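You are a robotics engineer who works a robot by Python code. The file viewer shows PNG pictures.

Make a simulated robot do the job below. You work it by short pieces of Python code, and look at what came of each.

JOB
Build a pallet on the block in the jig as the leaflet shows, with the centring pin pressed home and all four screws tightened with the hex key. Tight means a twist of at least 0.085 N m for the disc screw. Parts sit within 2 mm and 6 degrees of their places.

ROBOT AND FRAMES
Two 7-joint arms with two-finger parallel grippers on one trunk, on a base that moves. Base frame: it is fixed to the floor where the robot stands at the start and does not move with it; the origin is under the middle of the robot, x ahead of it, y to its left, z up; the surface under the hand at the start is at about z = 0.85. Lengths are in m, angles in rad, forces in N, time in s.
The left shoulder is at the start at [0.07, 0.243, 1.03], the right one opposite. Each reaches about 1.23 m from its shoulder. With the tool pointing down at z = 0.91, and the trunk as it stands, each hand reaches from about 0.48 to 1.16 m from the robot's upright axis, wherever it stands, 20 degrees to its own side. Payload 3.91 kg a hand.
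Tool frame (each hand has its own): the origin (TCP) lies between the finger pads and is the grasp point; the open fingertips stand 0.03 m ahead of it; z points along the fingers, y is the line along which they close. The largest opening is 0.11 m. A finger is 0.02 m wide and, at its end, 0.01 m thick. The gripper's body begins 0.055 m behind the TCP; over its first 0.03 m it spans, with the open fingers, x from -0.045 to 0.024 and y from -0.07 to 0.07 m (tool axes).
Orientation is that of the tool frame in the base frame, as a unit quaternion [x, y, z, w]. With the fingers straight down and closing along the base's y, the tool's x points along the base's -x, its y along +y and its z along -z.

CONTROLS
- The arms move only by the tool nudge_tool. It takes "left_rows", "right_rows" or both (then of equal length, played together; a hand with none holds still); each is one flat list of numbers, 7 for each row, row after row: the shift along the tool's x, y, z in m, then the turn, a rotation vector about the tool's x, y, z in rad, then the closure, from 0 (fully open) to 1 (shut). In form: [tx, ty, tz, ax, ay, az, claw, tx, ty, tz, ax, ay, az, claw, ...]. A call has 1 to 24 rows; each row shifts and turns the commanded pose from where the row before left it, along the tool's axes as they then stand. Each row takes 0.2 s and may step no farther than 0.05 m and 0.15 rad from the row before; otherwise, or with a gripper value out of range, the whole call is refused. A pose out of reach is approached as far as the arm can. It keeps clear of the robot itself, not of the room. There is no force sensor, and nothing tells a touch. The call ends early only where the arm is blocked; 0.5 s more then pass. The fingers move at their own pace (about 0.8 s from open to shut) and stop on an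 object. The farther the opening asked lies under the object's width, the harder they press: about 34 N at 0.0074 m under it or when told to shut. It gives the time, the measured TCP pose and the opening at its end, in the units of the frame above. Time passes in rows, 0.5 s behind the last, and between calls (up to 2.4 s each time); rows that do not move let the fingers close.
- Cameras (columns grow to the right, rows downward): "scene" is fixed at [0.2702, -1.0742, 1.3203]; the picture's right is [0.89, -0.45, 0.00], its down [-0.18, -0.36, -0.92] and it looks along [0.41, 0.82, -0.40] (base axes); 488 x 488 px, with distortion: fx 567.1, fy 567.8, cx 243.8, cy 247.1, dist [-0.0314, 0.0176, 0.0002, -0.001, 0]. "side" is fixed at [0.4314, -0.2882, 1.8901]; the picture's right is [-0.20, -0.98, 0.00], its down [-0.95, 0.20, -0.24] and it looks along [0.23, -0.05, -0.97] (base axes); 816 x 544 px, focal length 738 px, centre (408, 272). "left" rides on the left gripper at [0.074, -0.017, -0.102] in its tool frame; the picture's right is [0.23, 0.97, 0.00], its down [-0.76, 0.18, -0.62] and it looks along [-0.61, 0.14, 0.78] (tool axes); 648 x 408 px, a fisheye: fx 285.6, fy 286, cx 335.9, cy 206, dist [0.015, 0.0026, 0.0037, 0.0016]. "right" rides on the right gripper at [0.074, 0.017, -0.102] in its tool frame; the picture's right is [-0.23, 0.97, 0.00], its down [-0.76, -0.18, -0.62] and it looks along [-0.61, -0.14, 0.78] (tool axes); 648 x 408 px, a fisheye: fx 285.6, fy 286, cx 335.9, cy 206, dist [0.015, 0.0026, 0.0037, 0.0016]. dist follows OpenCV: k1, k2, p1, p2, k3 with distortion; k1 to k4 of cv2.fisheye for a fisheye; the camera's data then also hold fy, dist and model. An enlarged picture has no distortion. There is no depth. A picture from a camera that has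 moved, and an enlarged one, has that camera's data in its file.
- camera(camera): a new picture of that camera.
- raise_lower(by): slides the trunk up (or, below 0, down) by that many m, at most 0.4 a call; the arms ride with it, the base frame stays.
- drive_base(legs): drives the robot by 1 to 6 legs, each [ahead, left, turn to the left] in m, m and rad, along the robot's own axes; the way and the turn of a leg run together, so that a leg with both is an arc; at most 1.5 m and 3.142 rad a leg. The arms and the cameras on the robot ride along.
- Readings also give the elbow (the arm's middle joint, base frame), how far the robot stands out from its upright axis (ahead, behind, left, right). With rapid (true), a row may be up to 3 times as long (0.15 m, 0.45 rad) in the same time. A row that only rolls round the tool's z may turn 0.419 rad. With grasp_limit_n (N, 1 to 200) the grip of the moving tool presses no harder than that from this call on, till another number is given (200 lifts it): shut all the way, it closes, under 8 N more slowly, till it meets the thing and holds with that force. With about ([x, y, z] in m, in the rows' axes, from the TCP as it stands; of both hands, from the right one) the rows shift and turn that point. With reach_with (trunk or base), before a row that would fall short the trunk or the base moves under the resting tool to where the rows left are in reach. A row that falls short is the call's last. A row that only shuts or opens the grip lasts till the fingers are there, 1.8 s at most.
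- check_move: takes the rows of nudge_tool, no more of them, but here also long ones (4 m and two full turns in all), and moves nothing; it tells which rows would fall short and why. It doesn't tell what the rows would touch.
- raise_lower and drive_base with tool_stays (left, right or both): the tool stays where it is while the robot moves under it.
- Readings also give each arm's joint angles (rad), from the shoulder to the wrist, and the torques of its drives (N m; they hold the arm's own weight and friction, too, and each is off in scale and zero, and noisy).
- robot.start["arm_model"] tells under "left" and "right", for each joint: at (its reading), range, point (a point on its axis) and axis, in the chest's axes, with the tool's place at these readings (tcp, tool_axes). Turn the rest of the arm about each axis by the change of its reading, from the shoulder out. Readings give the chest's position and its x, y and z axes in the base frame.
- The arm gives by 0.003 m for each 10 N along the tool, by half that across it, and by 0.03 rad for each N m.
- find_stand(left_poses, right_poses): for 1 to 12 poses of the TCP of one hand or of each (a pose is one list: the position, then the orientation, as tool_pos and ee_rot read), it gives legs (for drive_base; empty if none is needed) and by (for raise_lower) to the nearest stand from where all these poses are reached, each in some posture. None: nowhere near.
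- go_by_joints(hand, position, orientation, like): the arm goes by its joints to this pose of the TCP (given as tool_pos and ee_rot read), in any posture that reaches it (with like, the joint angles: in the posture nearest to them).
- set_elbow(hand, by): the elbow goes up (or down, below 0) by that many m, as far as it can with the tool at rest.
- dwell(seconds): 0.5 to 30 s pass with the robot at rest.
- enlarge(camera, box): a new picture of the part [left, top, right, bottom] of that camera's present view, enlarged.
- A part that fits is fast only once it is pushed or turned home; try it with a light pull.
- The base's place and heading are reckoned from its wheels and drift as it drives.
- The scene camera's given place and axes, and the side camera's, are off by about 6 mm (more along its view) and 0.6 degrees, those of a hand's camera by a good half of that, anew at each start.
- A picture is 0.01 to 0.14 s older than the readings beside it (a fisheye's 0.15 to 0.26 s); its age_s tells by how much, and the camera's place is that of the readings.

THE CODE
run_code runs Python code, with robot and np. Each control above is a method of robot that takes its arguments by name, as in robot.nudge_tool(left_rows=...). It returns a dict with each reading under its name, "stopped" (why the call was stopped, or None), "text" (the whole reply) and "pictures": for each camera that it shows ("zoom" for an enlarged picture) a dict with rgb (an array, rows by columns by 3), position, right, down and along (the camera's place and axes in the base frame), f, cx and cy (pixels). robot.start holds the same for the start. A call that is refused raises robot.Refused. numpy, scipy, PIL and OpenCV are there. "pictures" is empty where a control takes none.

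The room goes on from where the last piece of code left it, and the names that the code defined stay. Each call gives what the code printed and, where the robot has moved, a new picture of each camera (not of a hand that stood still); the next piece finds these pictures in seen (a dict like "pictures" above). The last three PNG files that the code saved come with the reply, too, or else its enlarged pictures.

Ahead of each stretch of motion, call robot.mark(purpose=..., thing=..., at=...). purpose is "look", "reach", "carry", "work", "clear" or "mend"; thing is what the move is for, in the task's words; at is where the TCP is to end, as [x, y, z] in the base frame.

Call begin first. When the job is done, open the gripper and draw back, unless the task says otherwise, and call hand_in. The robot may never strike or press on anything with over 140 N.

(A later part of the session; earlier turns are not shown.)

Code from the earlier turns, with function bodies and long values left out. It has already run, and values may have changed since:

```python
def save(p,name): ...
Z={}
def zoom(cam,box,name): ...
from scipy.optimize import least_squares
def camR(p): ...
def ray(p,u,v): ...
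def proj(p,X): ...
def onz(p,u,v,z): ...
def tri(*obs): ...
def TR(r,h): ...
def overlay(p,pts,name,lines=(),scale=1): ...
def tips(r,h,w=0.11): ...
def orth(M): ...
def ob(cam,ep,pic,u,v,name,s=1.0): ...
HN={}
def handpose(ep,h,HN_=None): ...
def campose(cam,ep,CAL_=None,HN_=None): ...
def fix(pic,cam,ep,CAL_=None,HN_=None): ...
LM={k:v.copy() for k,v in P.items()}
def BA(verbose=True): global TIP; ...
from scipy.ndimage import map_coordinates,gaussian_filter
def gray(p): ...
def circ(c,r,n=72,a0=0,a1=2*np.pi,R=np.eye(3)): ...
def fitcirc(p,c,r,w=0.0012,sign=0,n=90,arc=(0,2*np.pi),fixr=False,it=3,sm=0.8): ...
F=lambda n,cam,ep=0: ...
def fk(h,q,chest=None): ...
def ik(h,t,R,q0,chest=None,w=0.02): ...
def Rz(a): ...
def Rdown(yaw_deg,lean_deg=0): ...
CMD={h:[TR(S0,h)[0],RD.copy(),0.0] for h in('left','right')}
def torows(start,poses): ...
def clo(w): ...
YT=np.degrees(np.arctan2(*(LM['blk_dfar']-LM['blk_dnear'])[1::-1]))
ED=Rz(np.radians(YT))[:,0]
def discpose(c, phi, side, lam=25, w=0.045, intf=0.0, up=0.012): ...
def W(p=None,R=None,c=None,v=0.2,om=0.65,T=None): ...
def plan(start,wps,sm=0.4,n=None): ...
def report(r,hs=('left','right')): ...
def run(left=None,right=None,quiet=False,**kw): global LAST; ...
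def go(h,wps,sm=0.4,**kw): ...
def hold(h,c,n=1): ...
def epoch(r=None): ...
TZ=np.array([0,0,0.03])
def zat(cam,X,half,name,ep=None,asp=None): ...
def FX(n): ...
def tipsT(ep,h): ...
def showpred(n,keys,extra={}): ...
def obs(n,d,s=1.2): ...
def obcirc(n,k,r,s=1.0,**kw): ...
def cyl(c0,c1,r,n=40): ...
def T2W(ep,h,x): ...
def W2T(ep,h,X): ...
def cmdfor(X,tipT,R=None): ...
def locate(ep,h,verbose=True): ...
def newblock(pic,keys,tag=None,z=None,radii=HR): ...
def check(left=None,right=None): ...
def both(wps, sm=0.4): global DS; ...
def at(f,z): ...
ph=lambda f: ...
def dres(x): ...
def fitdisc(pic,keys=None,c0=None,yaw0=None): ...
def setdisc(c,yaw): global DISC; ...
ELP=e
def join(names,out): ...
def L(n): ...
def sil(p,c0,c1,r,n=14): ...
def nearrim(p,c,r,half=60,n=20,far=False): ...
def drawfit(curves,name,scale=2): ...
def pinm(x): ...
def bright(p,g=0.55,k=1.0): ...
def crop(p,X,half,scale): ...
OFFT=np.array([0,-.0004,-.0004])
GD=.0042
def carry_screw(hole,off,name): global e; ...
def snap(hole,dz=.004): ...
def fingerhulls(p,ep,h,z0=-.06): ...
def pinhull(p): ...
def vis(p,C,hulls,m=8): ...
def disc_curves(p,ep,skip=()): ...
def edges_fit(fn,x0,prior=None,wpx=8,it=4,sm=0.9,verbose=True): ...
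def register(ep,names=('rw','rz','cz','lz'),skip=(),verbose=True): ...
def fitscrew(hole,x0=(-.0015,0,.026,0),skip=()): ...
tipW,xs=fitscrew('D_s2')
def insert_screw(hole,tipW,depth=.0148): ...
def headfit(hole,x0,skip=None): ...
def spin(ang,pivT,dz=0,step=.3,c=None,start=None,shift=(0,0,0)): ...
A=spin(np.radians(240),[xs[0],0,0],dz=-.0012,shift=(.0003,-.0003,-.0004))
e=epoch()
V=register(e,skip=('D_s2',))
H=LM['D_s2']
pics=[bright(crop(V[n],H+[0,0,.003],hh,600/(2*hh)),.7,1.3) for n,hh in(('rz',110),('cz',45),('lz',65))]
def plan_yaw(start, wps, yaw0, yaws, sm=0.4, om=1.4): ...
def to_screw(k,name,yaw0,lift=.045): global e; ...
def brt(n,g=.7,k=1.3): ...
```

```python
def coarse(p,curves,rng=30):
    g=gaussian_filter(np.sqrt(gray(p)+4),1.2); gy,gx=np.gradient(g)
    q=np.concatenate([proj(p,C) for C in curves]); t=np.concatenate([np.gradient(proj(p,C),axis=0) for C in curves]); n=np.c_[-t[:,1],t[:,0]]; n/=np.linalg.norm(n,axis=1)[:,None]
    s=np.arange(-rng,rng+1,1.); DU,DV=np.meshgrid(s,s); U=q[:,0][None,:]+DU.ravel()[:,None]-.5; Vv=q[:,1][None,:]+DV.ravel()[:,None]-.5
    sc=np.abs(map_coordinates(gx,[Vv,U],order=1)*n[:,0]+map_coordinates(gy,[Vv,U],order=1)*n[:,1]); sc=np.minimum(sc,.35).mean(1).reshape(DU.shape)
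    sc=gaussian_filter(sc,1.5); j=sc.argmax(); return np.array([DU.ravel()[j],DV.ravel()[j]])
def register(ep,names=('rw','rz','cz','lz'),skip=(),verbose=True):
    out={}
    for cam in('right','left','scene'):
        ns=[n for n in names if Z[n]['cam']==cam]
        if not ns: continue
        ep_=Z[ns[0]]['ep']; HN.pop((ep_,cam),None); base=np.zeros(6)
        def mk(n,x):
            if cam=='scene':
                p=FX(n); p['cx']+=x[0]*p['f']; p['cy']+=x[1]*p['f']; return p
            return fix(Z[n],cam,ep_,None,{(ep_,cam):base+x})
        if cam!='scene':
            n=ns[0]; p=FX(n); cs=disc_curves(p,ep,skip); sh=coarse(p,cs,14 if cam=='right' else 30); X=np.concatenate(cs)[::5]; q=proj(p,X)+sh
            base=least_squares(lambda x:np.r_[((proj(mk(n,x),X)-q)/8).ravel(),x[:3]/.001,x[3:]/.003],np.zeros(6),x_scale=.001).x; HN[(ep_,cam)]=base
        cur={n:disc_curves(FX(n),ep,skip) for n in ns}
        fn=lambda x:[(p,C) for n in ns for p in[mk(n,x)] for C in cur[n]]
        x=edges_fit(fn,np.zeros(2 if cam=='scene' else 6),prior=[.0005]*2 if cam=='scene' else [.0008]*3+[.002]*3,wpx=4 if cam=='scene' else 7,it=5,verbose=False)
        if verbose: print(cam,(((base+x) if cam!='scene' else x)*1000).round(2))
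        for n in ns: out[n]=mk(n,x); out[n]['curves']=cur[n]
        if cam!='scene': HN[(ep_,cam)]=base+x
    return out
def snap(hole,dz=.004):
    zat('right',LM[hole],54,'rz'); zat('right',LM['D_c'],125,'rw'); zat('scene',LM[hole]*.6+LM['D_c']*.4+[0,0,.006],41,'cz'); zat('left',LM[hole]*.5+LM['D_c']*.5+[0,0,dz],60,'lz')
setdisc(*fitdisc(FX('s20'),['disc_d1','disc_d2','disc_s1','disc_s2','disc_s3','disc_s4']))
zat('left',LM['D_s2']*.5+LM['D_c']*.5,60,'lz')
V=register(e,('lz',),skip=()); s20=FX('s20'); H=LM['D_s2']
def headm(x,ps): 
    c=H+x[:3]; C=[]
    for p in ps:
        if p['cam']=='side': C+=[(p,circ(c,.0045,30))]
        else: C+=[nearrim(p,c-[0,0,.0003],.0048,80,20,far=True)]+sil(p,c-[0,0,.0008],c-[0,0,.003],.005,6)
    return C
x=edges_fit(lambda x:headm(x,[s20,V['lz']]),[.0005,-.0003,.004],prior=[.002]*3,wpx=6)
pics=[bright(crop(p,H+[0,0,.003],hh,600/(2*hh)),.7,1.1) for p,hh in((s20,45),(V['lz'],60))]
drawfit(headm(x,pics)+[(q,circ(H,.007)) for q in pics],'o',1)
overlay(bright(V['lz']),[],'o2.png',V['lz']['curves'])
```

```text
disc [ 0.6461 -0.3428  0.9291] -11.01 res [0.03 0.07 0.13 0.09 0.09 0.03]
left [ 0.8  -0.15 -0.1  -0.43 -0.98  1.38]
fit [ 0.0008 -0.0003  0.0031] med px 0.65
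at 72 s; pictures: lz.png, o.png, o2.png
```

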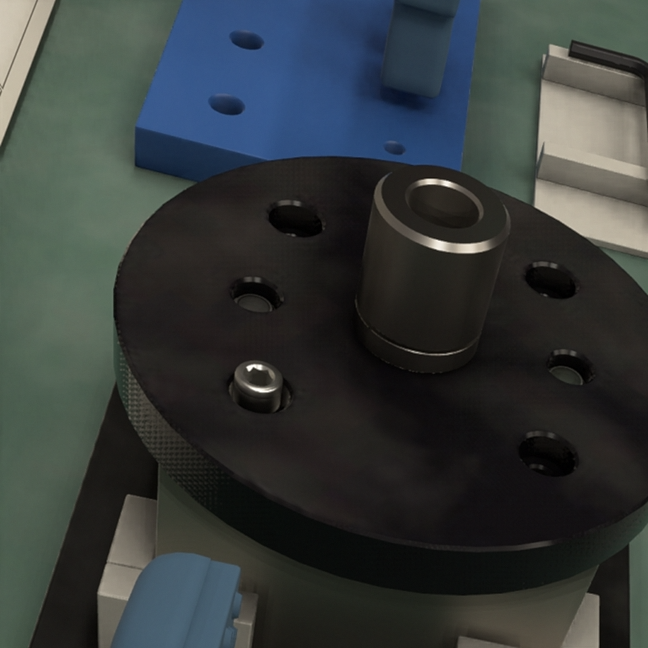

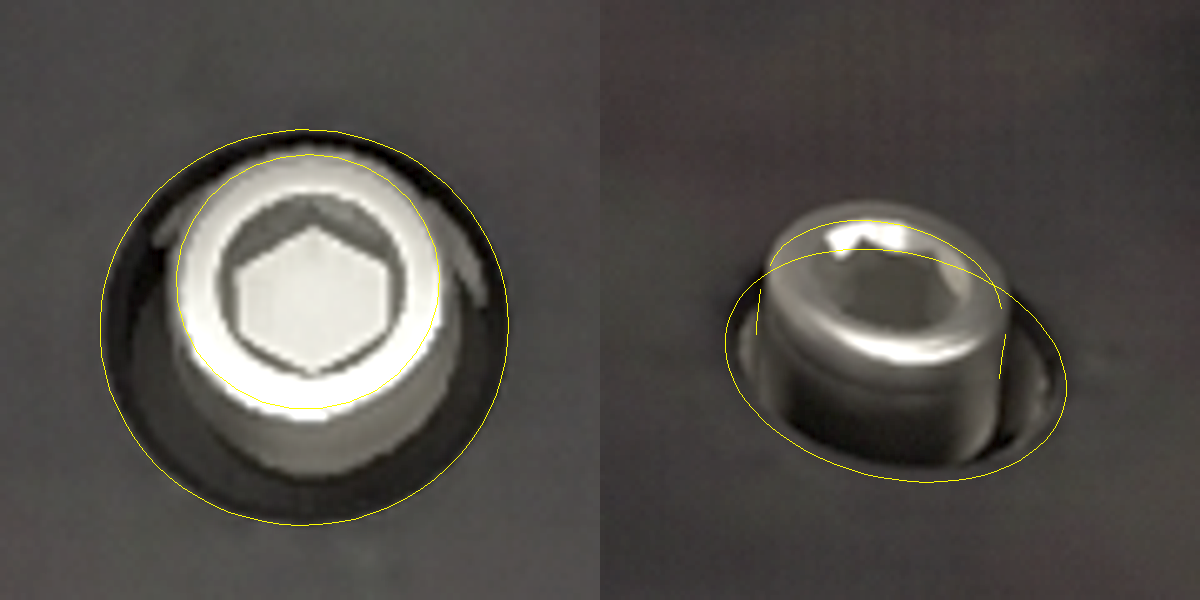

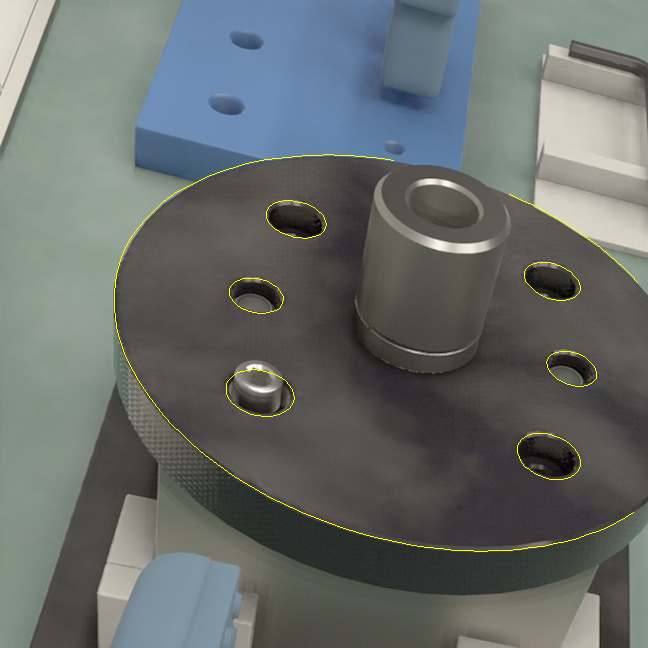

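```python
def screw_in_tool(n,uv,z=.026):
    p=FX(n); o,d=ray(p,*uv); t,R=handpose(Z[n]['ep'],'right'); o=R.T@(o-t); d=R.T@d; return o+d*(z-o[2])/d[2]
print(screw_in_tool('r20',(338,343)),screw_in_tool('r16',(450.5,271)))
zat('scene',LM['sc2']+[0,0,0],41,'c20'); showpred('c20',['sc3','sc4'],tipsT(e,'right'))
```

```text
[-0.001   0.0012  0.026 ] [-0.0001  0.0006  0.026 ]
c20 sc3 317.5 371.3
c20 T:right:1:1 184.1 232.0
c20 T:right:1:-1 267.1 218.1
c20 T:right:-1:1 220.5 297.7
c20 T:right:-1:-1 305.7 283.0
at 72 s; pictures: c20.png
```

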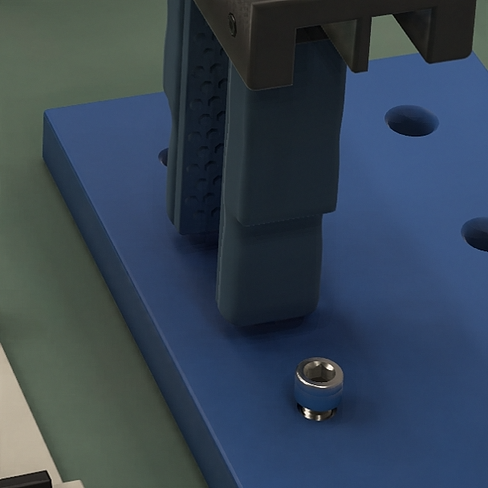

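```python
carry_screw('D_s3',[0,-.001,.001],'second screw')
tipW,xs=fitscrew('D_s3',x0=(-.0015,0,.0258,0),skip=())
```

```text
width 0.0084
right t=76.2 [ 0.6195 -0.3068  0.9777] err mm [-2.3 -1.4  0.6] rot mrad [2.2 1.8 1.3] w 0.0084 
   q [-0.717, 2.129, 0.869, 2.143, -1.194, 1.401, -1.988] tq [39.14, 29.11, 21.75, -5.38, 0.22, 0.67, -0.38] elb [0.2907, -0.6876, 1.2427]
right [ 1.96 -0.07  1.   -0.73 -1.15  0.86]
left [ 0.9   0.09  0.24 -0.32  0.03  1.67]
scene [-0.11  0.12]
fit [-0.0006  0.      0.0247 -0.0127] med px 0.72
tip - hole mm [ 0.45 -0.53  4.95] off [-0.32 -1.48  1.6 ]
at 76 s; pictures: scene, right, side, cz.png, lz.png, o.png
```

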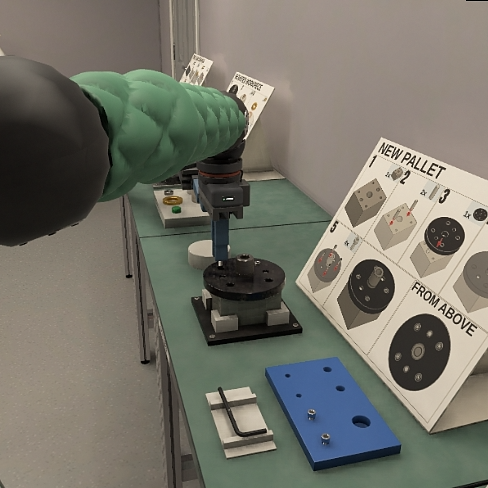

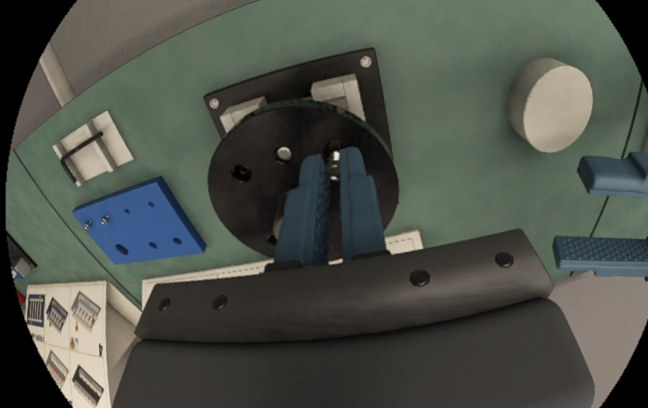

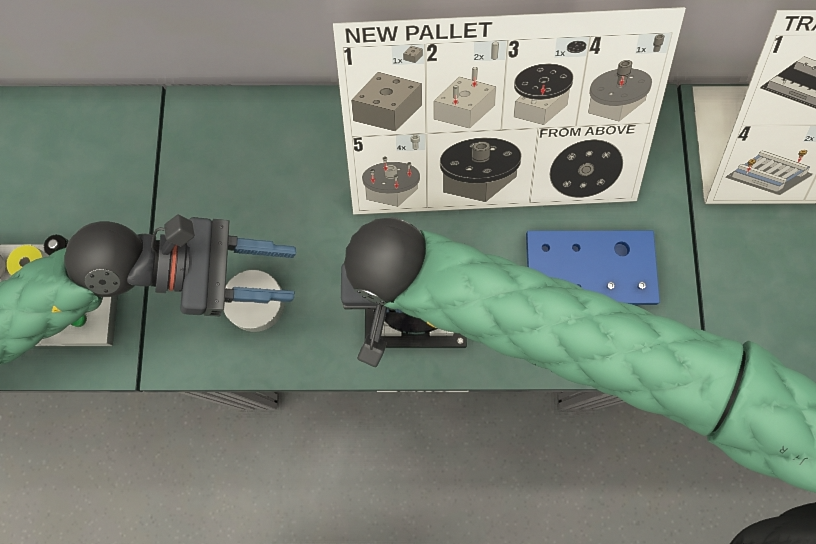

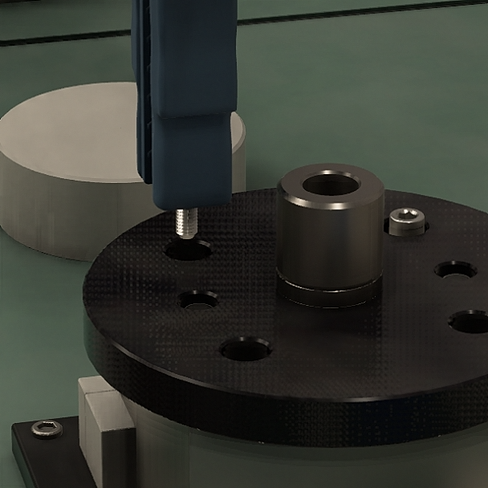

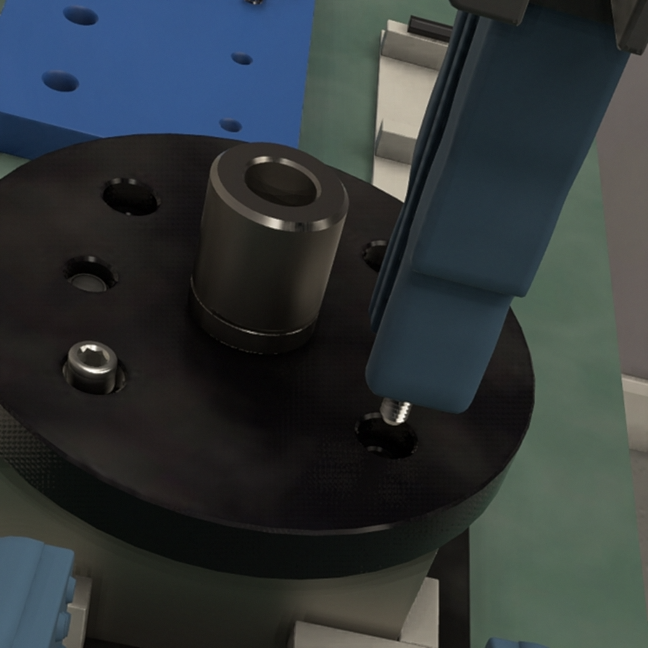

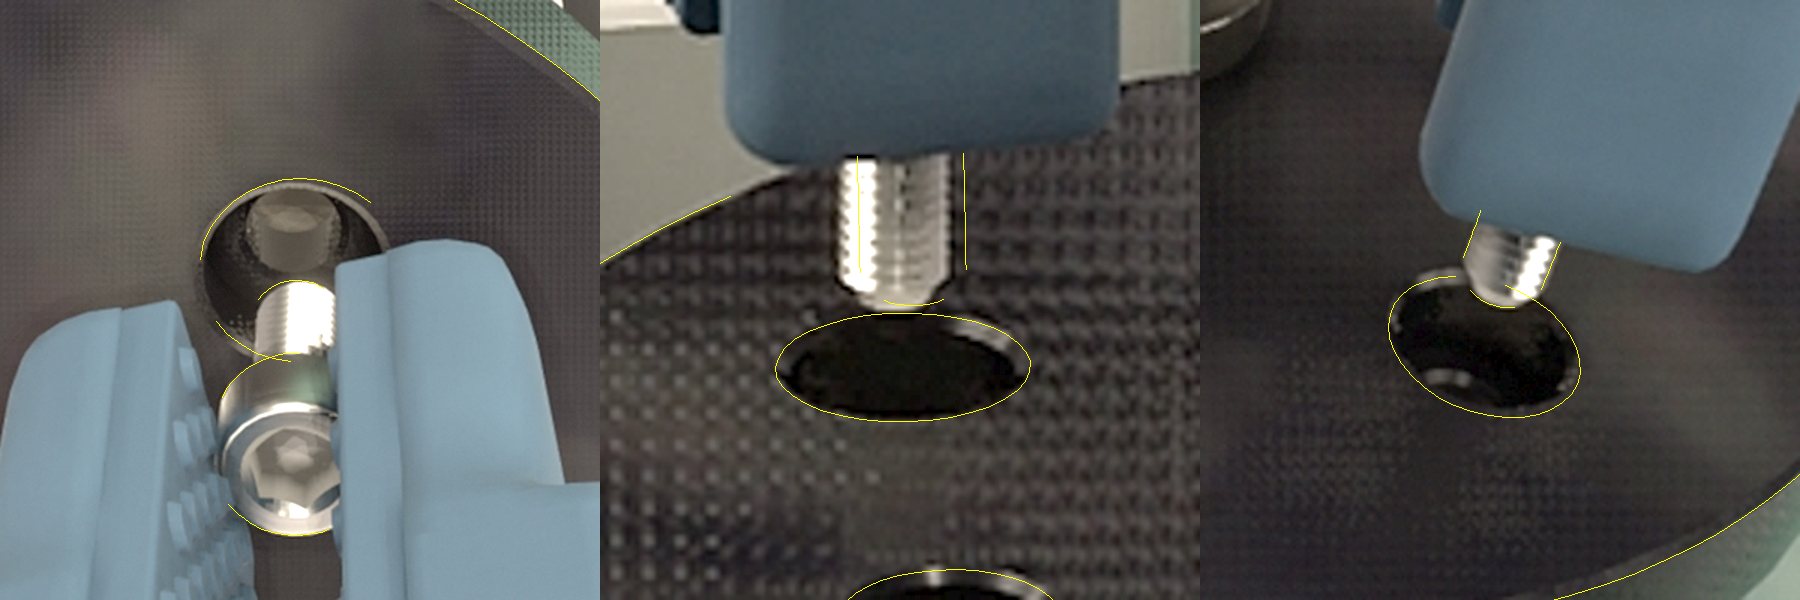

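```python
SB=insert_screw('D_s3',LM['D_s3']+[-.0002,-.0004,.0046],depth=.014)
robot.mark(purpose='clear',thing='second screw',at=(CMD['right'][0]+[0,0,.01]).tolist())
r=go('right',[W(c=clo(.021),T=.3),W(CMD['right'][0]+[0,0,.012],v=.04)],sm=.2); e=epoch(); snap('D_s3')
V=register(e,skip=('D_s2','D_s3'))
cs=[]
for n,hh,k in(('rz',110,'D_s3'),('cz',45,'D_s3'),('cz',45,'D_s2'),('lz',60,'D_s3')):
    H=LM[k]; q=bright(crop(V[n],H+[0,0,.003],hh,450/(2*hh)),.7,1.3); cs+=[(q,circ(H+[0,0,.0035],.005)),(q,circ(H,.007))]
drawfit(cs,'o',1)
```

```text
right t=78.0 [ 0.6205 -0.3052  0.9588] err mm [-1.5 -0.2  0.3] rot mrad [0.2 2.  1.3] w 0.0084 
   q [-0.747, 2.129, 0.867, 2.152, -1.222, 1.381, -1.977] tq [37.91, 27.21, 19.05, -3.75, 1.0, 0.84, -0.44] elb [0.298, -0.6866, 1.2377]
right t=79.6 [ 0.6214 -0.3069  0.9714] err mm [-0.6 -1.9  0.9] rot mrad [ 4.  -0.4  1.3] w 0.0208 
   q [-0.731, 2.129, 0.873, 2.145, -1.203, 1.396, -1.986] tq [41.25, 27.95, 22.05, -5.07, 0.11, 0.69, -0.41] elb [0.2959, -0.6878, 1.2394]
right [ 0.42  0.24  0.14 -0.26 -0.28  0.11]
left [ 0.54 -0.46  0.36 -0.45 -0.73  1.32]
scene [-0.29  0.11]
at 80 s; pictures: scene, right, side, cz.png, lz.png, o.png
```

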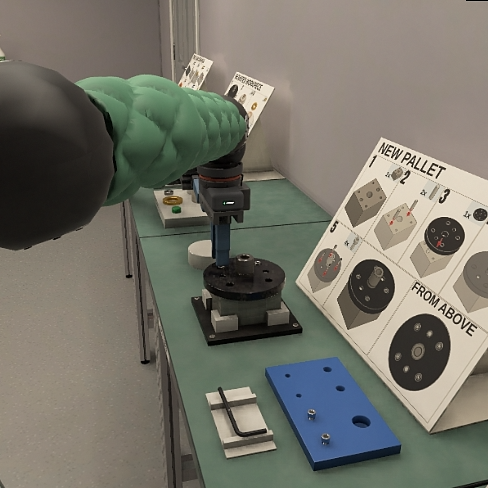

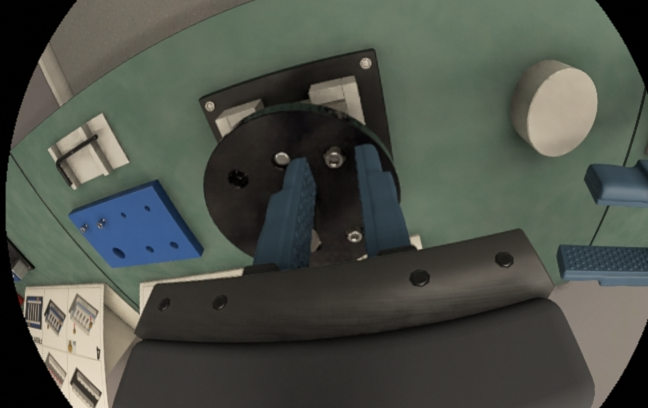

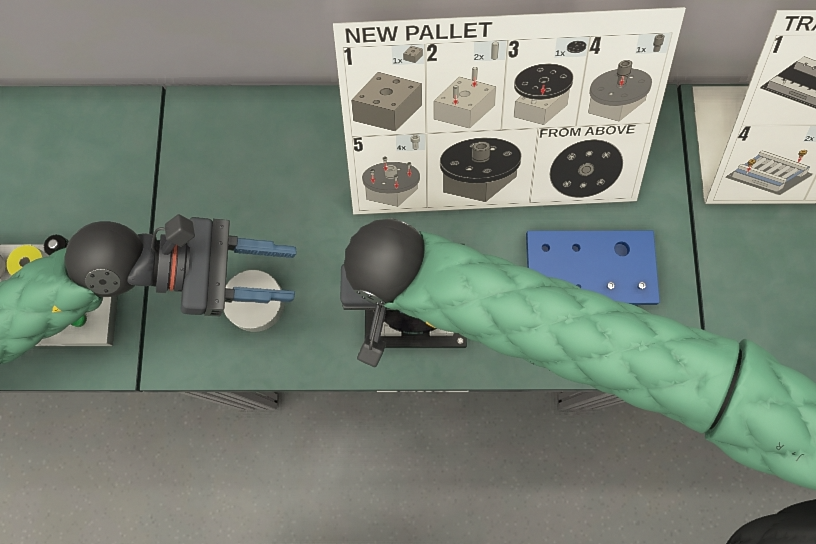

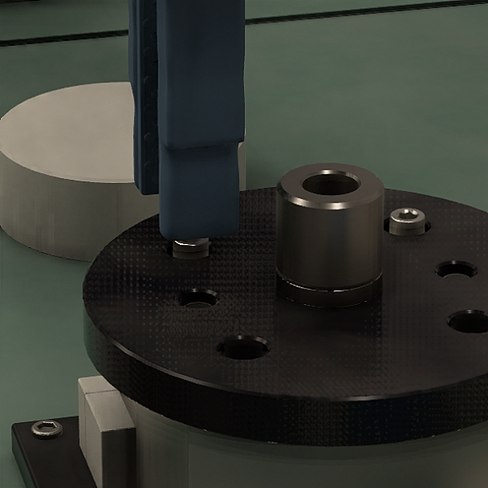

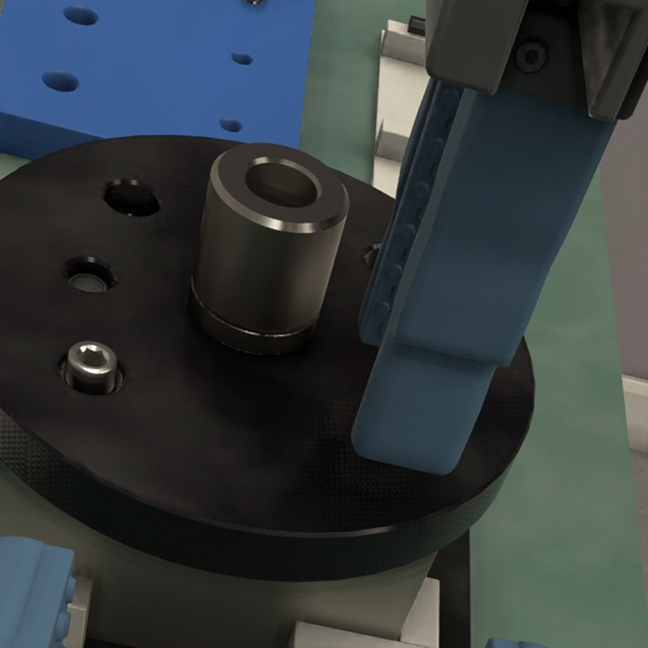

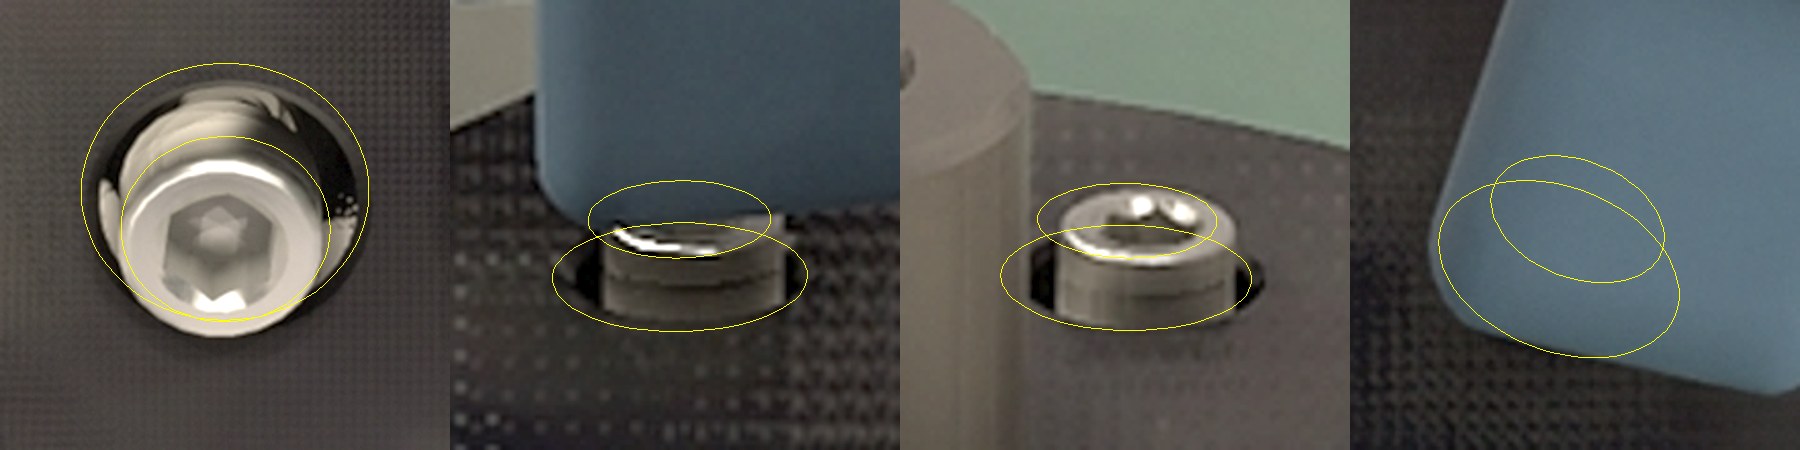

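```python
OFFT=np.array([-.0003,-.0012,-.0004])
to_screw('sc3','third screw',YT)
zat('side',LM['D_c'],46,'s23'); setdisc(*fitdisc(FX('s23'),['disc_d1','disc_d2','disc_s1','disc_s2','disc_s3','disc_s4'])); brt('s23')
zat('right',LM['sc3'],54,'r20'); zat('scene',LM['sc3'],41,'c20'); showpred('r20',['sc3']); showpred('c20',['sc4'],tipsT(e,'right'))
```

```text
check: every row is in reach
right t=83.1 [ 0.6001 -0.6165  0.8996] err mm [-0.4 -1.3  0.5] rot mrad [ 4.  -0.4  1.3] w 0.0208 
   q [-0.606, 1.62, 0.714, 1.957, -1.496, 1.649, -2.519] tq [27.7, 48.85, 24.91, -1.38, 0.15, 0.65, -0.35] elb [0.1212, -0.7825, 1.0504]
disc [ 0.6464 -0.3423  0.9291] -11.75 res [0.04 0.07 0.13 0.08 0.09 0.02]
r20 sc3 326.1 334.1
c20 sc4 330.0 385.5
c20 T:right:1:1 187.0 226.0
c20 T:right:1:-1 274.0 210.5
c20 T:right:-1:1 226.0 296.4
c20 T:right:-1:-1 315.2 279.9
at 83 s; pictures: scene, right, side, s23.png, r20.png, c20.png
```

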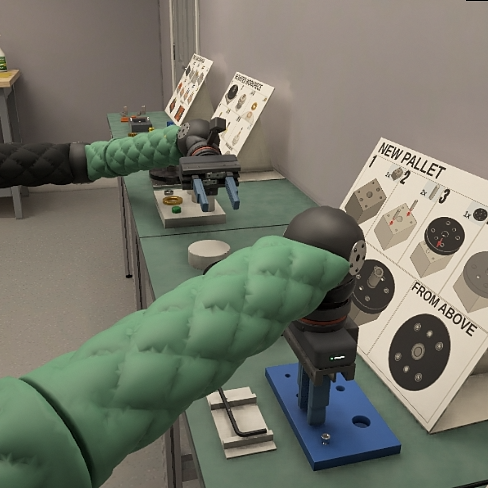

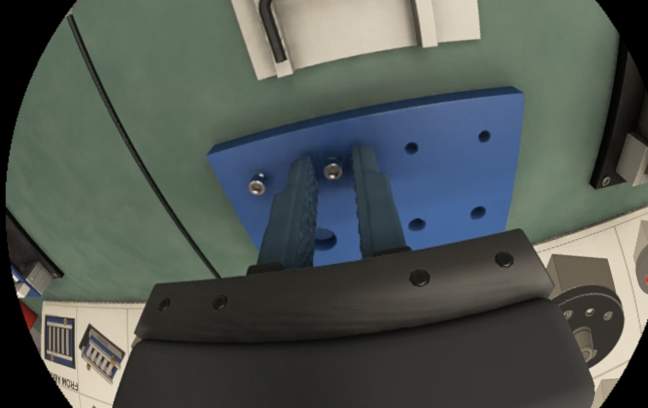

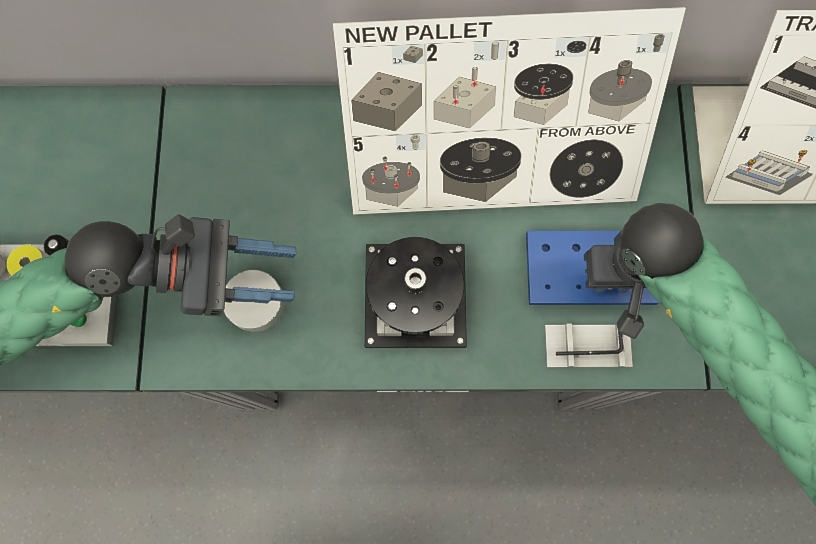

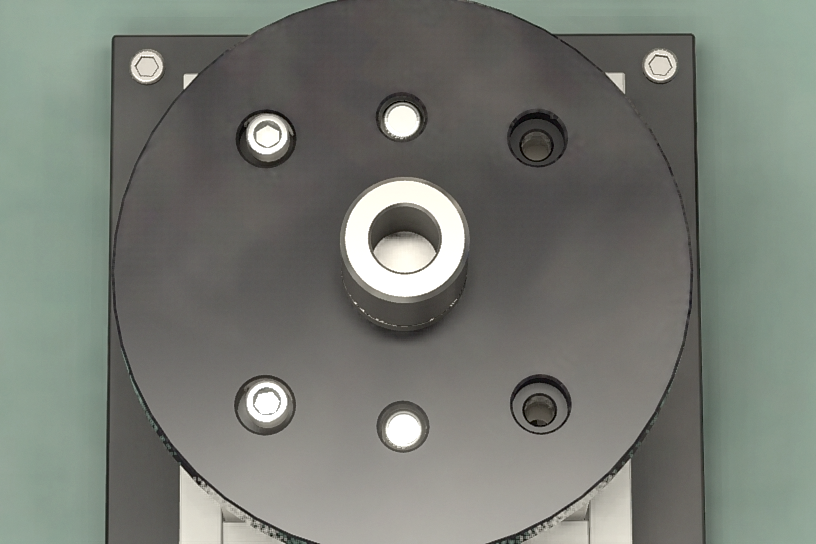

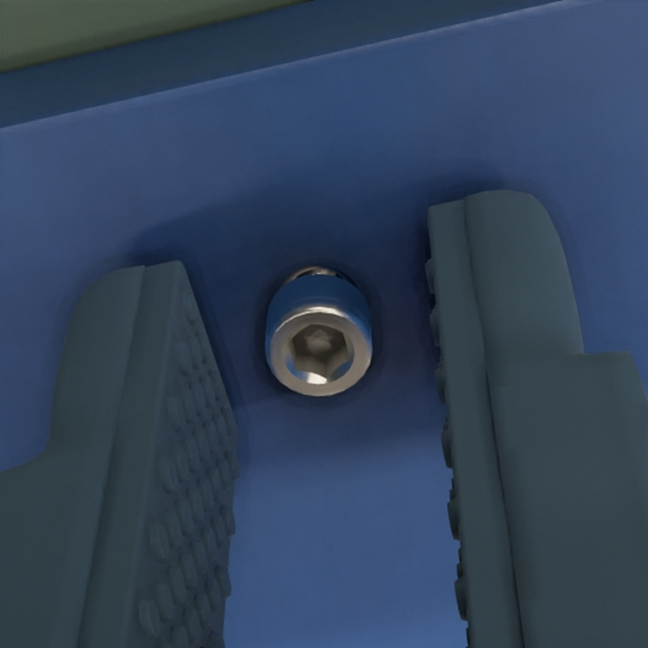

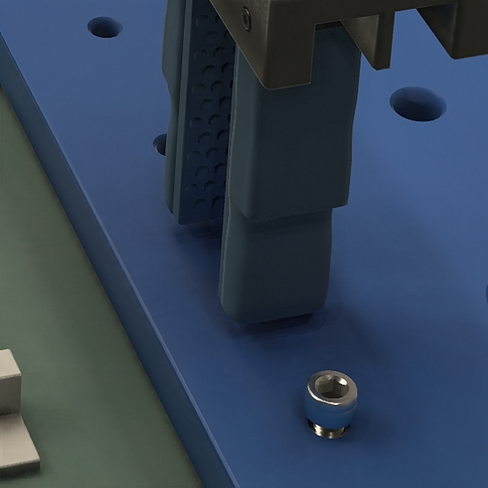

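```python
carry_screw('D_s1',[.0005,-.0013,.0013],'third screw')
tipW,xs=fitscrew('D_s1',x0=(-.001,0,.0255,0),skip=('D_s2','D_s3'))
```

```text
width 0.0079
right t=86.7 [ 0.6685 -0.3805  0.9756] err mm [-1.2 -3.  -1.2] rot mrad [ 4.  -0.4  1.3] w 0.0078 
   q [-0.738, 2.073, 0.846, 2.007, -1.225, 1.449, -2.159] tq [40.43, 30.68, 22.38, -6.32, -0.1, 0.6, -0.43] elb [0.2777, -0.7065, 1.2177]
right [ 0.99 -0.06  0.75  0.48 -1.24 -1.5 ]
left [ 0.57 -0.34  0.28  0.06 -1.39  1.27]
scene [-0.02  0.05]
fit [-0.0004 -0.0001  0.0263 -0.0239] med px 0.44
tip - hole mm [ 0.11 -1.8   0.99] off [-0.26 -3.02 -0.45]
at 87 s; pictures: scene, right, side, cz.png, lz.png, o.png
```

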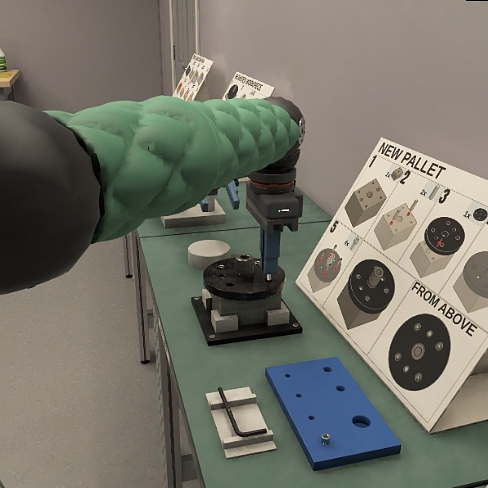

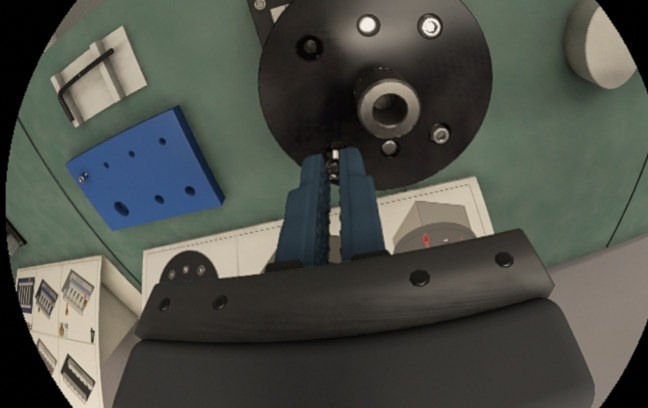

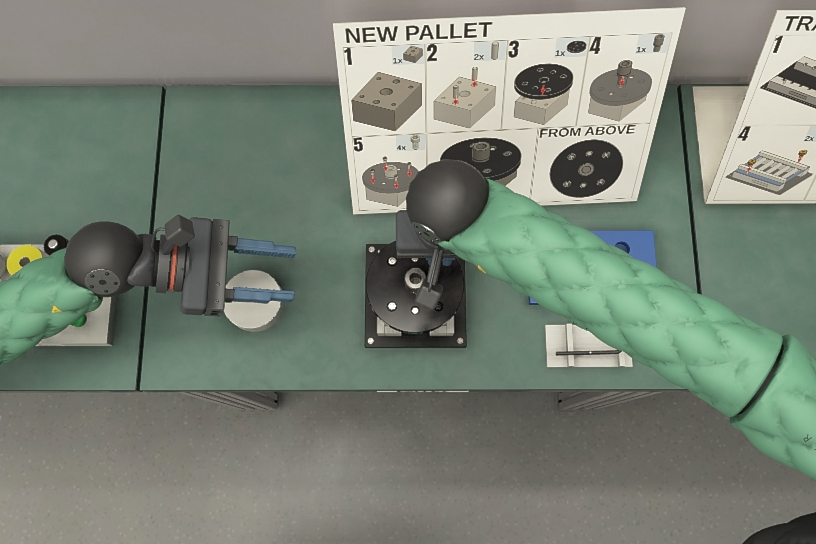

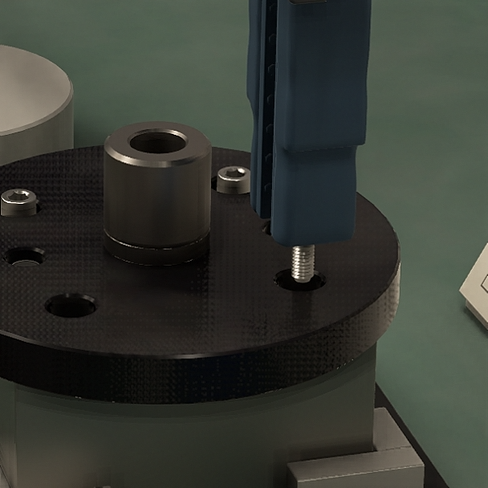

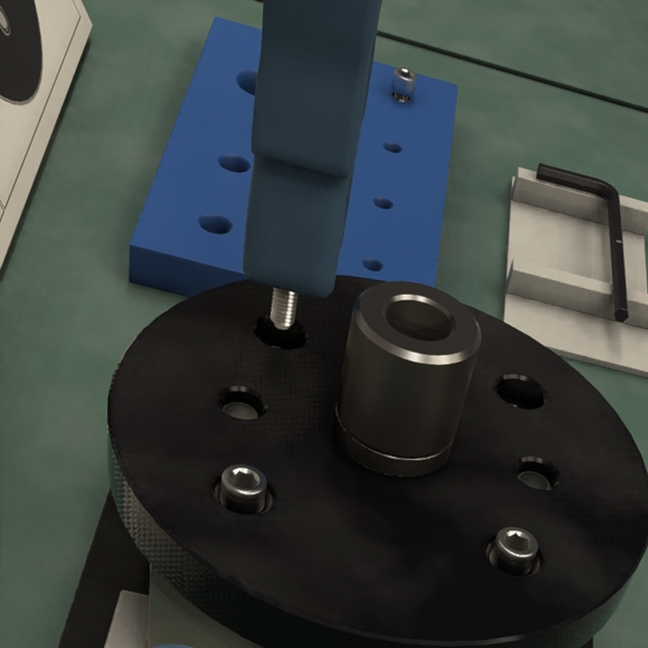

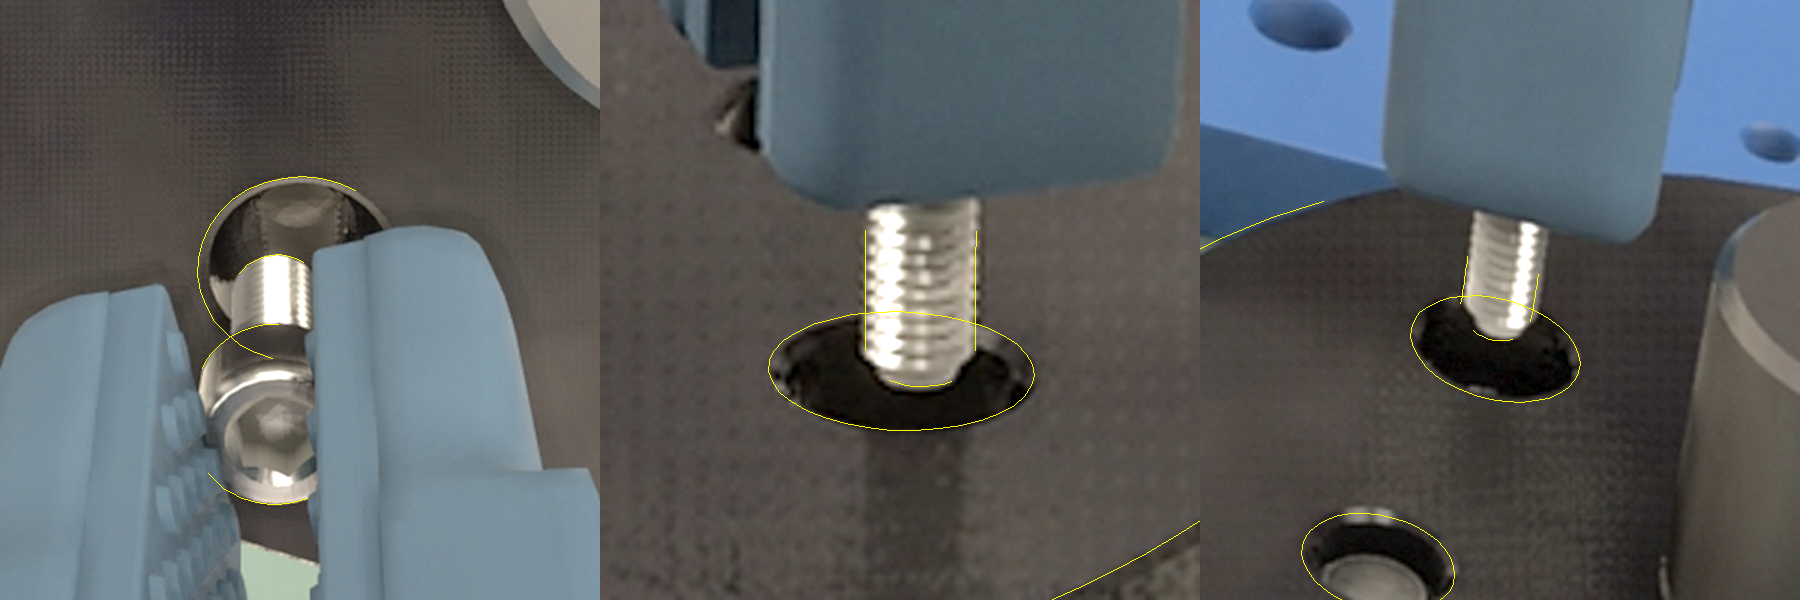

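```python
d=LM['D_s1']-tipW; b=CMD['right'][0]+d
r=go('right',[W(b-[0,0,.002],v=.015),W(b-[0,0,.006],v=.02),W(b-[0,0,.0153],v=.018)])
if abs(TR(r,'right')[0][2]-CMD['right'][0][2])<.0025:
    robot.mark(purpose='clear',thing='third screw',at=(CMD['right'][0]+[0,0,.03]).tolist())
    run(right=hold('right',clo(.021)),quiet=True)
    OFFT=np.array([-.0003,-.0008,-.0002])
    to_screw('sc4','fourth screw',YT)
    zat('side',LM['D_c'],46,'s23'); setdisc(*fitdisc(FX('s23'),['disc_d1','disc_d2','disc_s1','disc_s2','disc_s3','disc_s4'])); brt('s23')
    zat('right',LM['sc4'],54,'r20'); zat('left',LM['D_c'],70,'lz'); showpred('r20',['sc4'])
```

```text
right t=88.4 [ 0.669  -0.3785  0.9621] err mm [-0.6 -2.8  1.6] rot mrad [0.  0.  3.3] w 0.0078 
   q [-0.752, 2.079, 0.833, 2.018, -1.243, 1.424, -2.149] tq [39.75, 32.62, 22.46, -3.68, 0.76, 0.35, -0.38] elb [0.2828, -0.702, 1.2155]
check: every row is in reach
right t=92.5 [ 0.5888 -0.6602  0.8994] err mm [-2.8 -1.6  0.5] rot mrad [2.4 3.8 1.3] w 0.0218 
   q [-0.586, 1.557, 0.731, 1.911, -1.538, 1.707, -2.602] tq [25.63, 52.23, 25.96, -1.09, -0.06, 0.61, -0.42] elb [0.102, -0.7852, 1.0241]
disc [ 0.6462 -0.3423  0.9291] -11.73 res [0.03 0.07 0.14 0.08 0.09 0.02]
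r20 sc4 320.5 335.3
at 93 s; pictures: scene, right, side, s23.png, r20.png, lz.png
```

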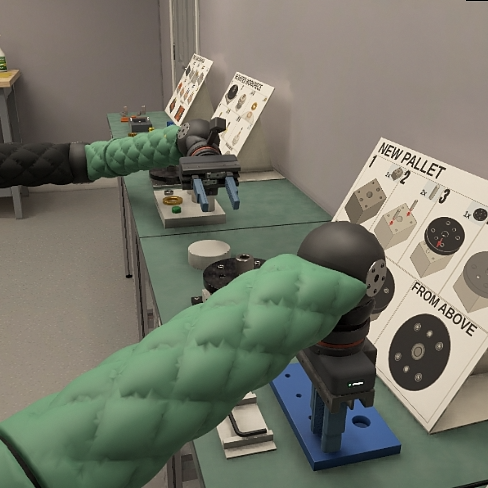

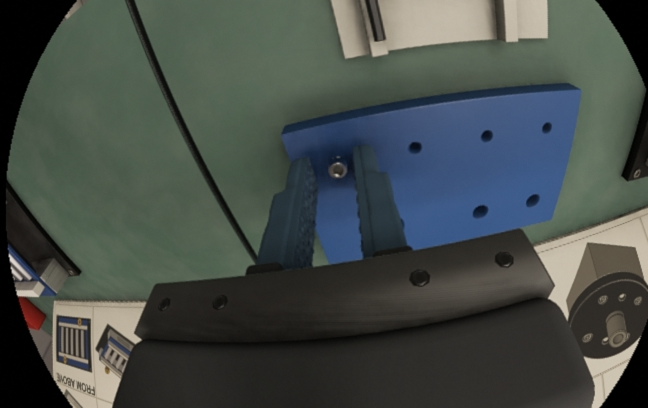

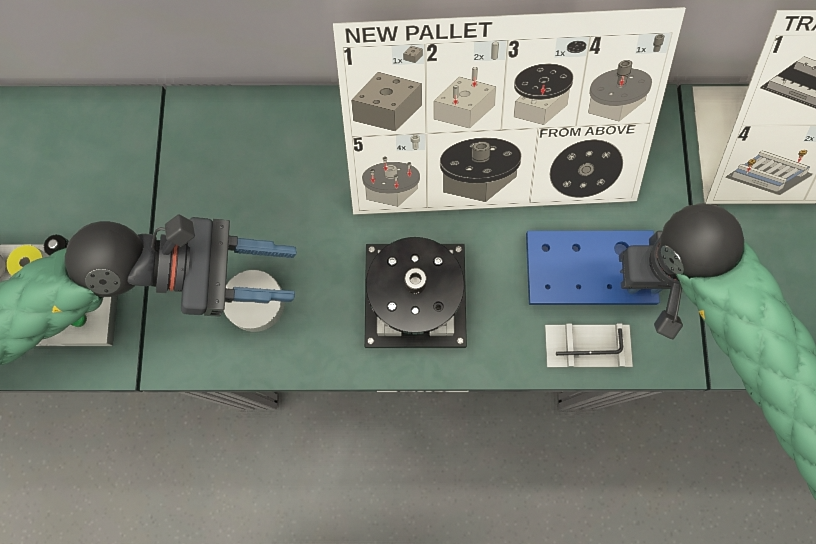

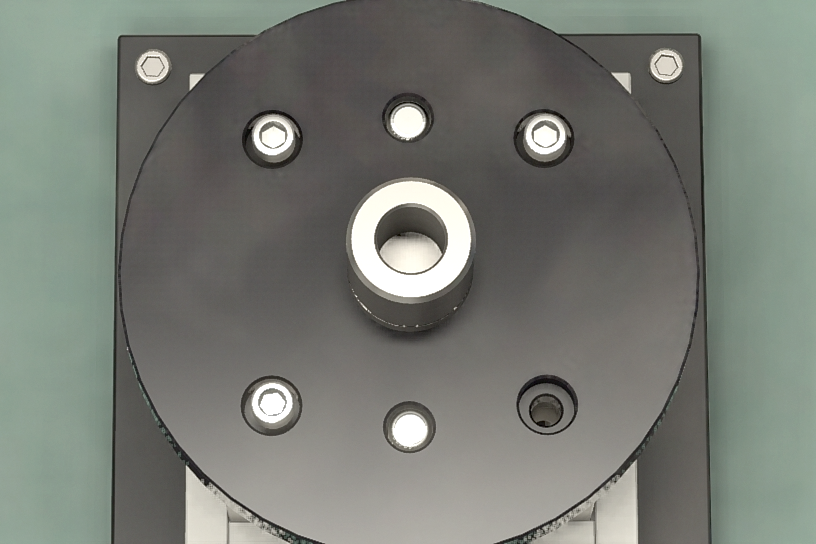

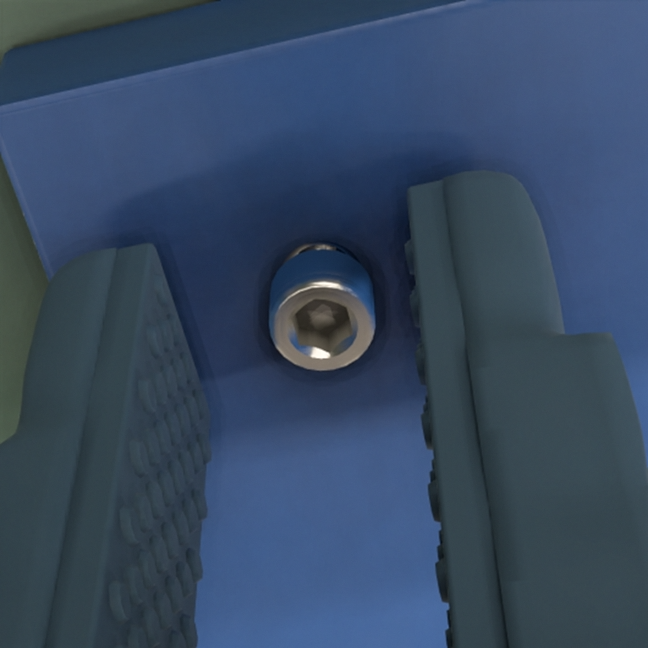

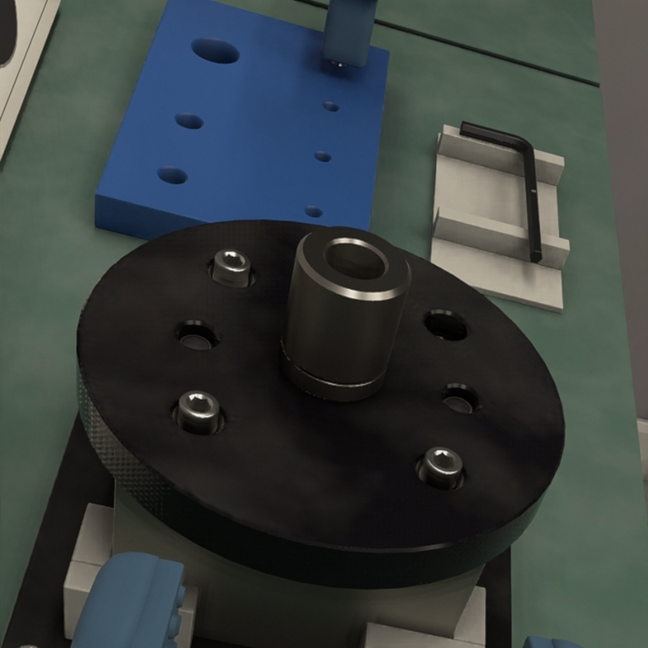

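```python
carry_screw('D_s4',[-.0005,-.0022,.0002],'fourth screw')
tipW,xs=fitscrew('D_s4',x0=(-.0008,0,.0258,0),skip=('D_s1','D_s2','D_s3'))
```

```text
width 0.0077
right t=96.3 [ 0.6087 -0.3667  0.9778] err mm [-1.4 -2.6 -0.1] rot mrad [2.2 1.8 1.3] w 0.0077 
   q [-0.677, 2.011, 0.84, 2.145, -1.23, 1.477, -2.072] tq [37.35, 33.7, 22.55, -5.63, 0.08, 0.62, -0.44] elb [0.2496, -0.7199, 1.2069]
right [ 0.06 -0.03  1.49  1.11 -0.82 -0.28]
left [ 0.43  0.04  0.11 -0.27 -1.23  0.44]
scene [-0.19  0.21]
fit [-0.0005  0.      0.0259 -0.027 ] med px 0.37
tip - hole mm [ 0.14 -0.49  4.25] off [-1.34 -2.63  1.39]
at 96 s; pictures: scene, right, side, cz.png, lz.png, o.png
```

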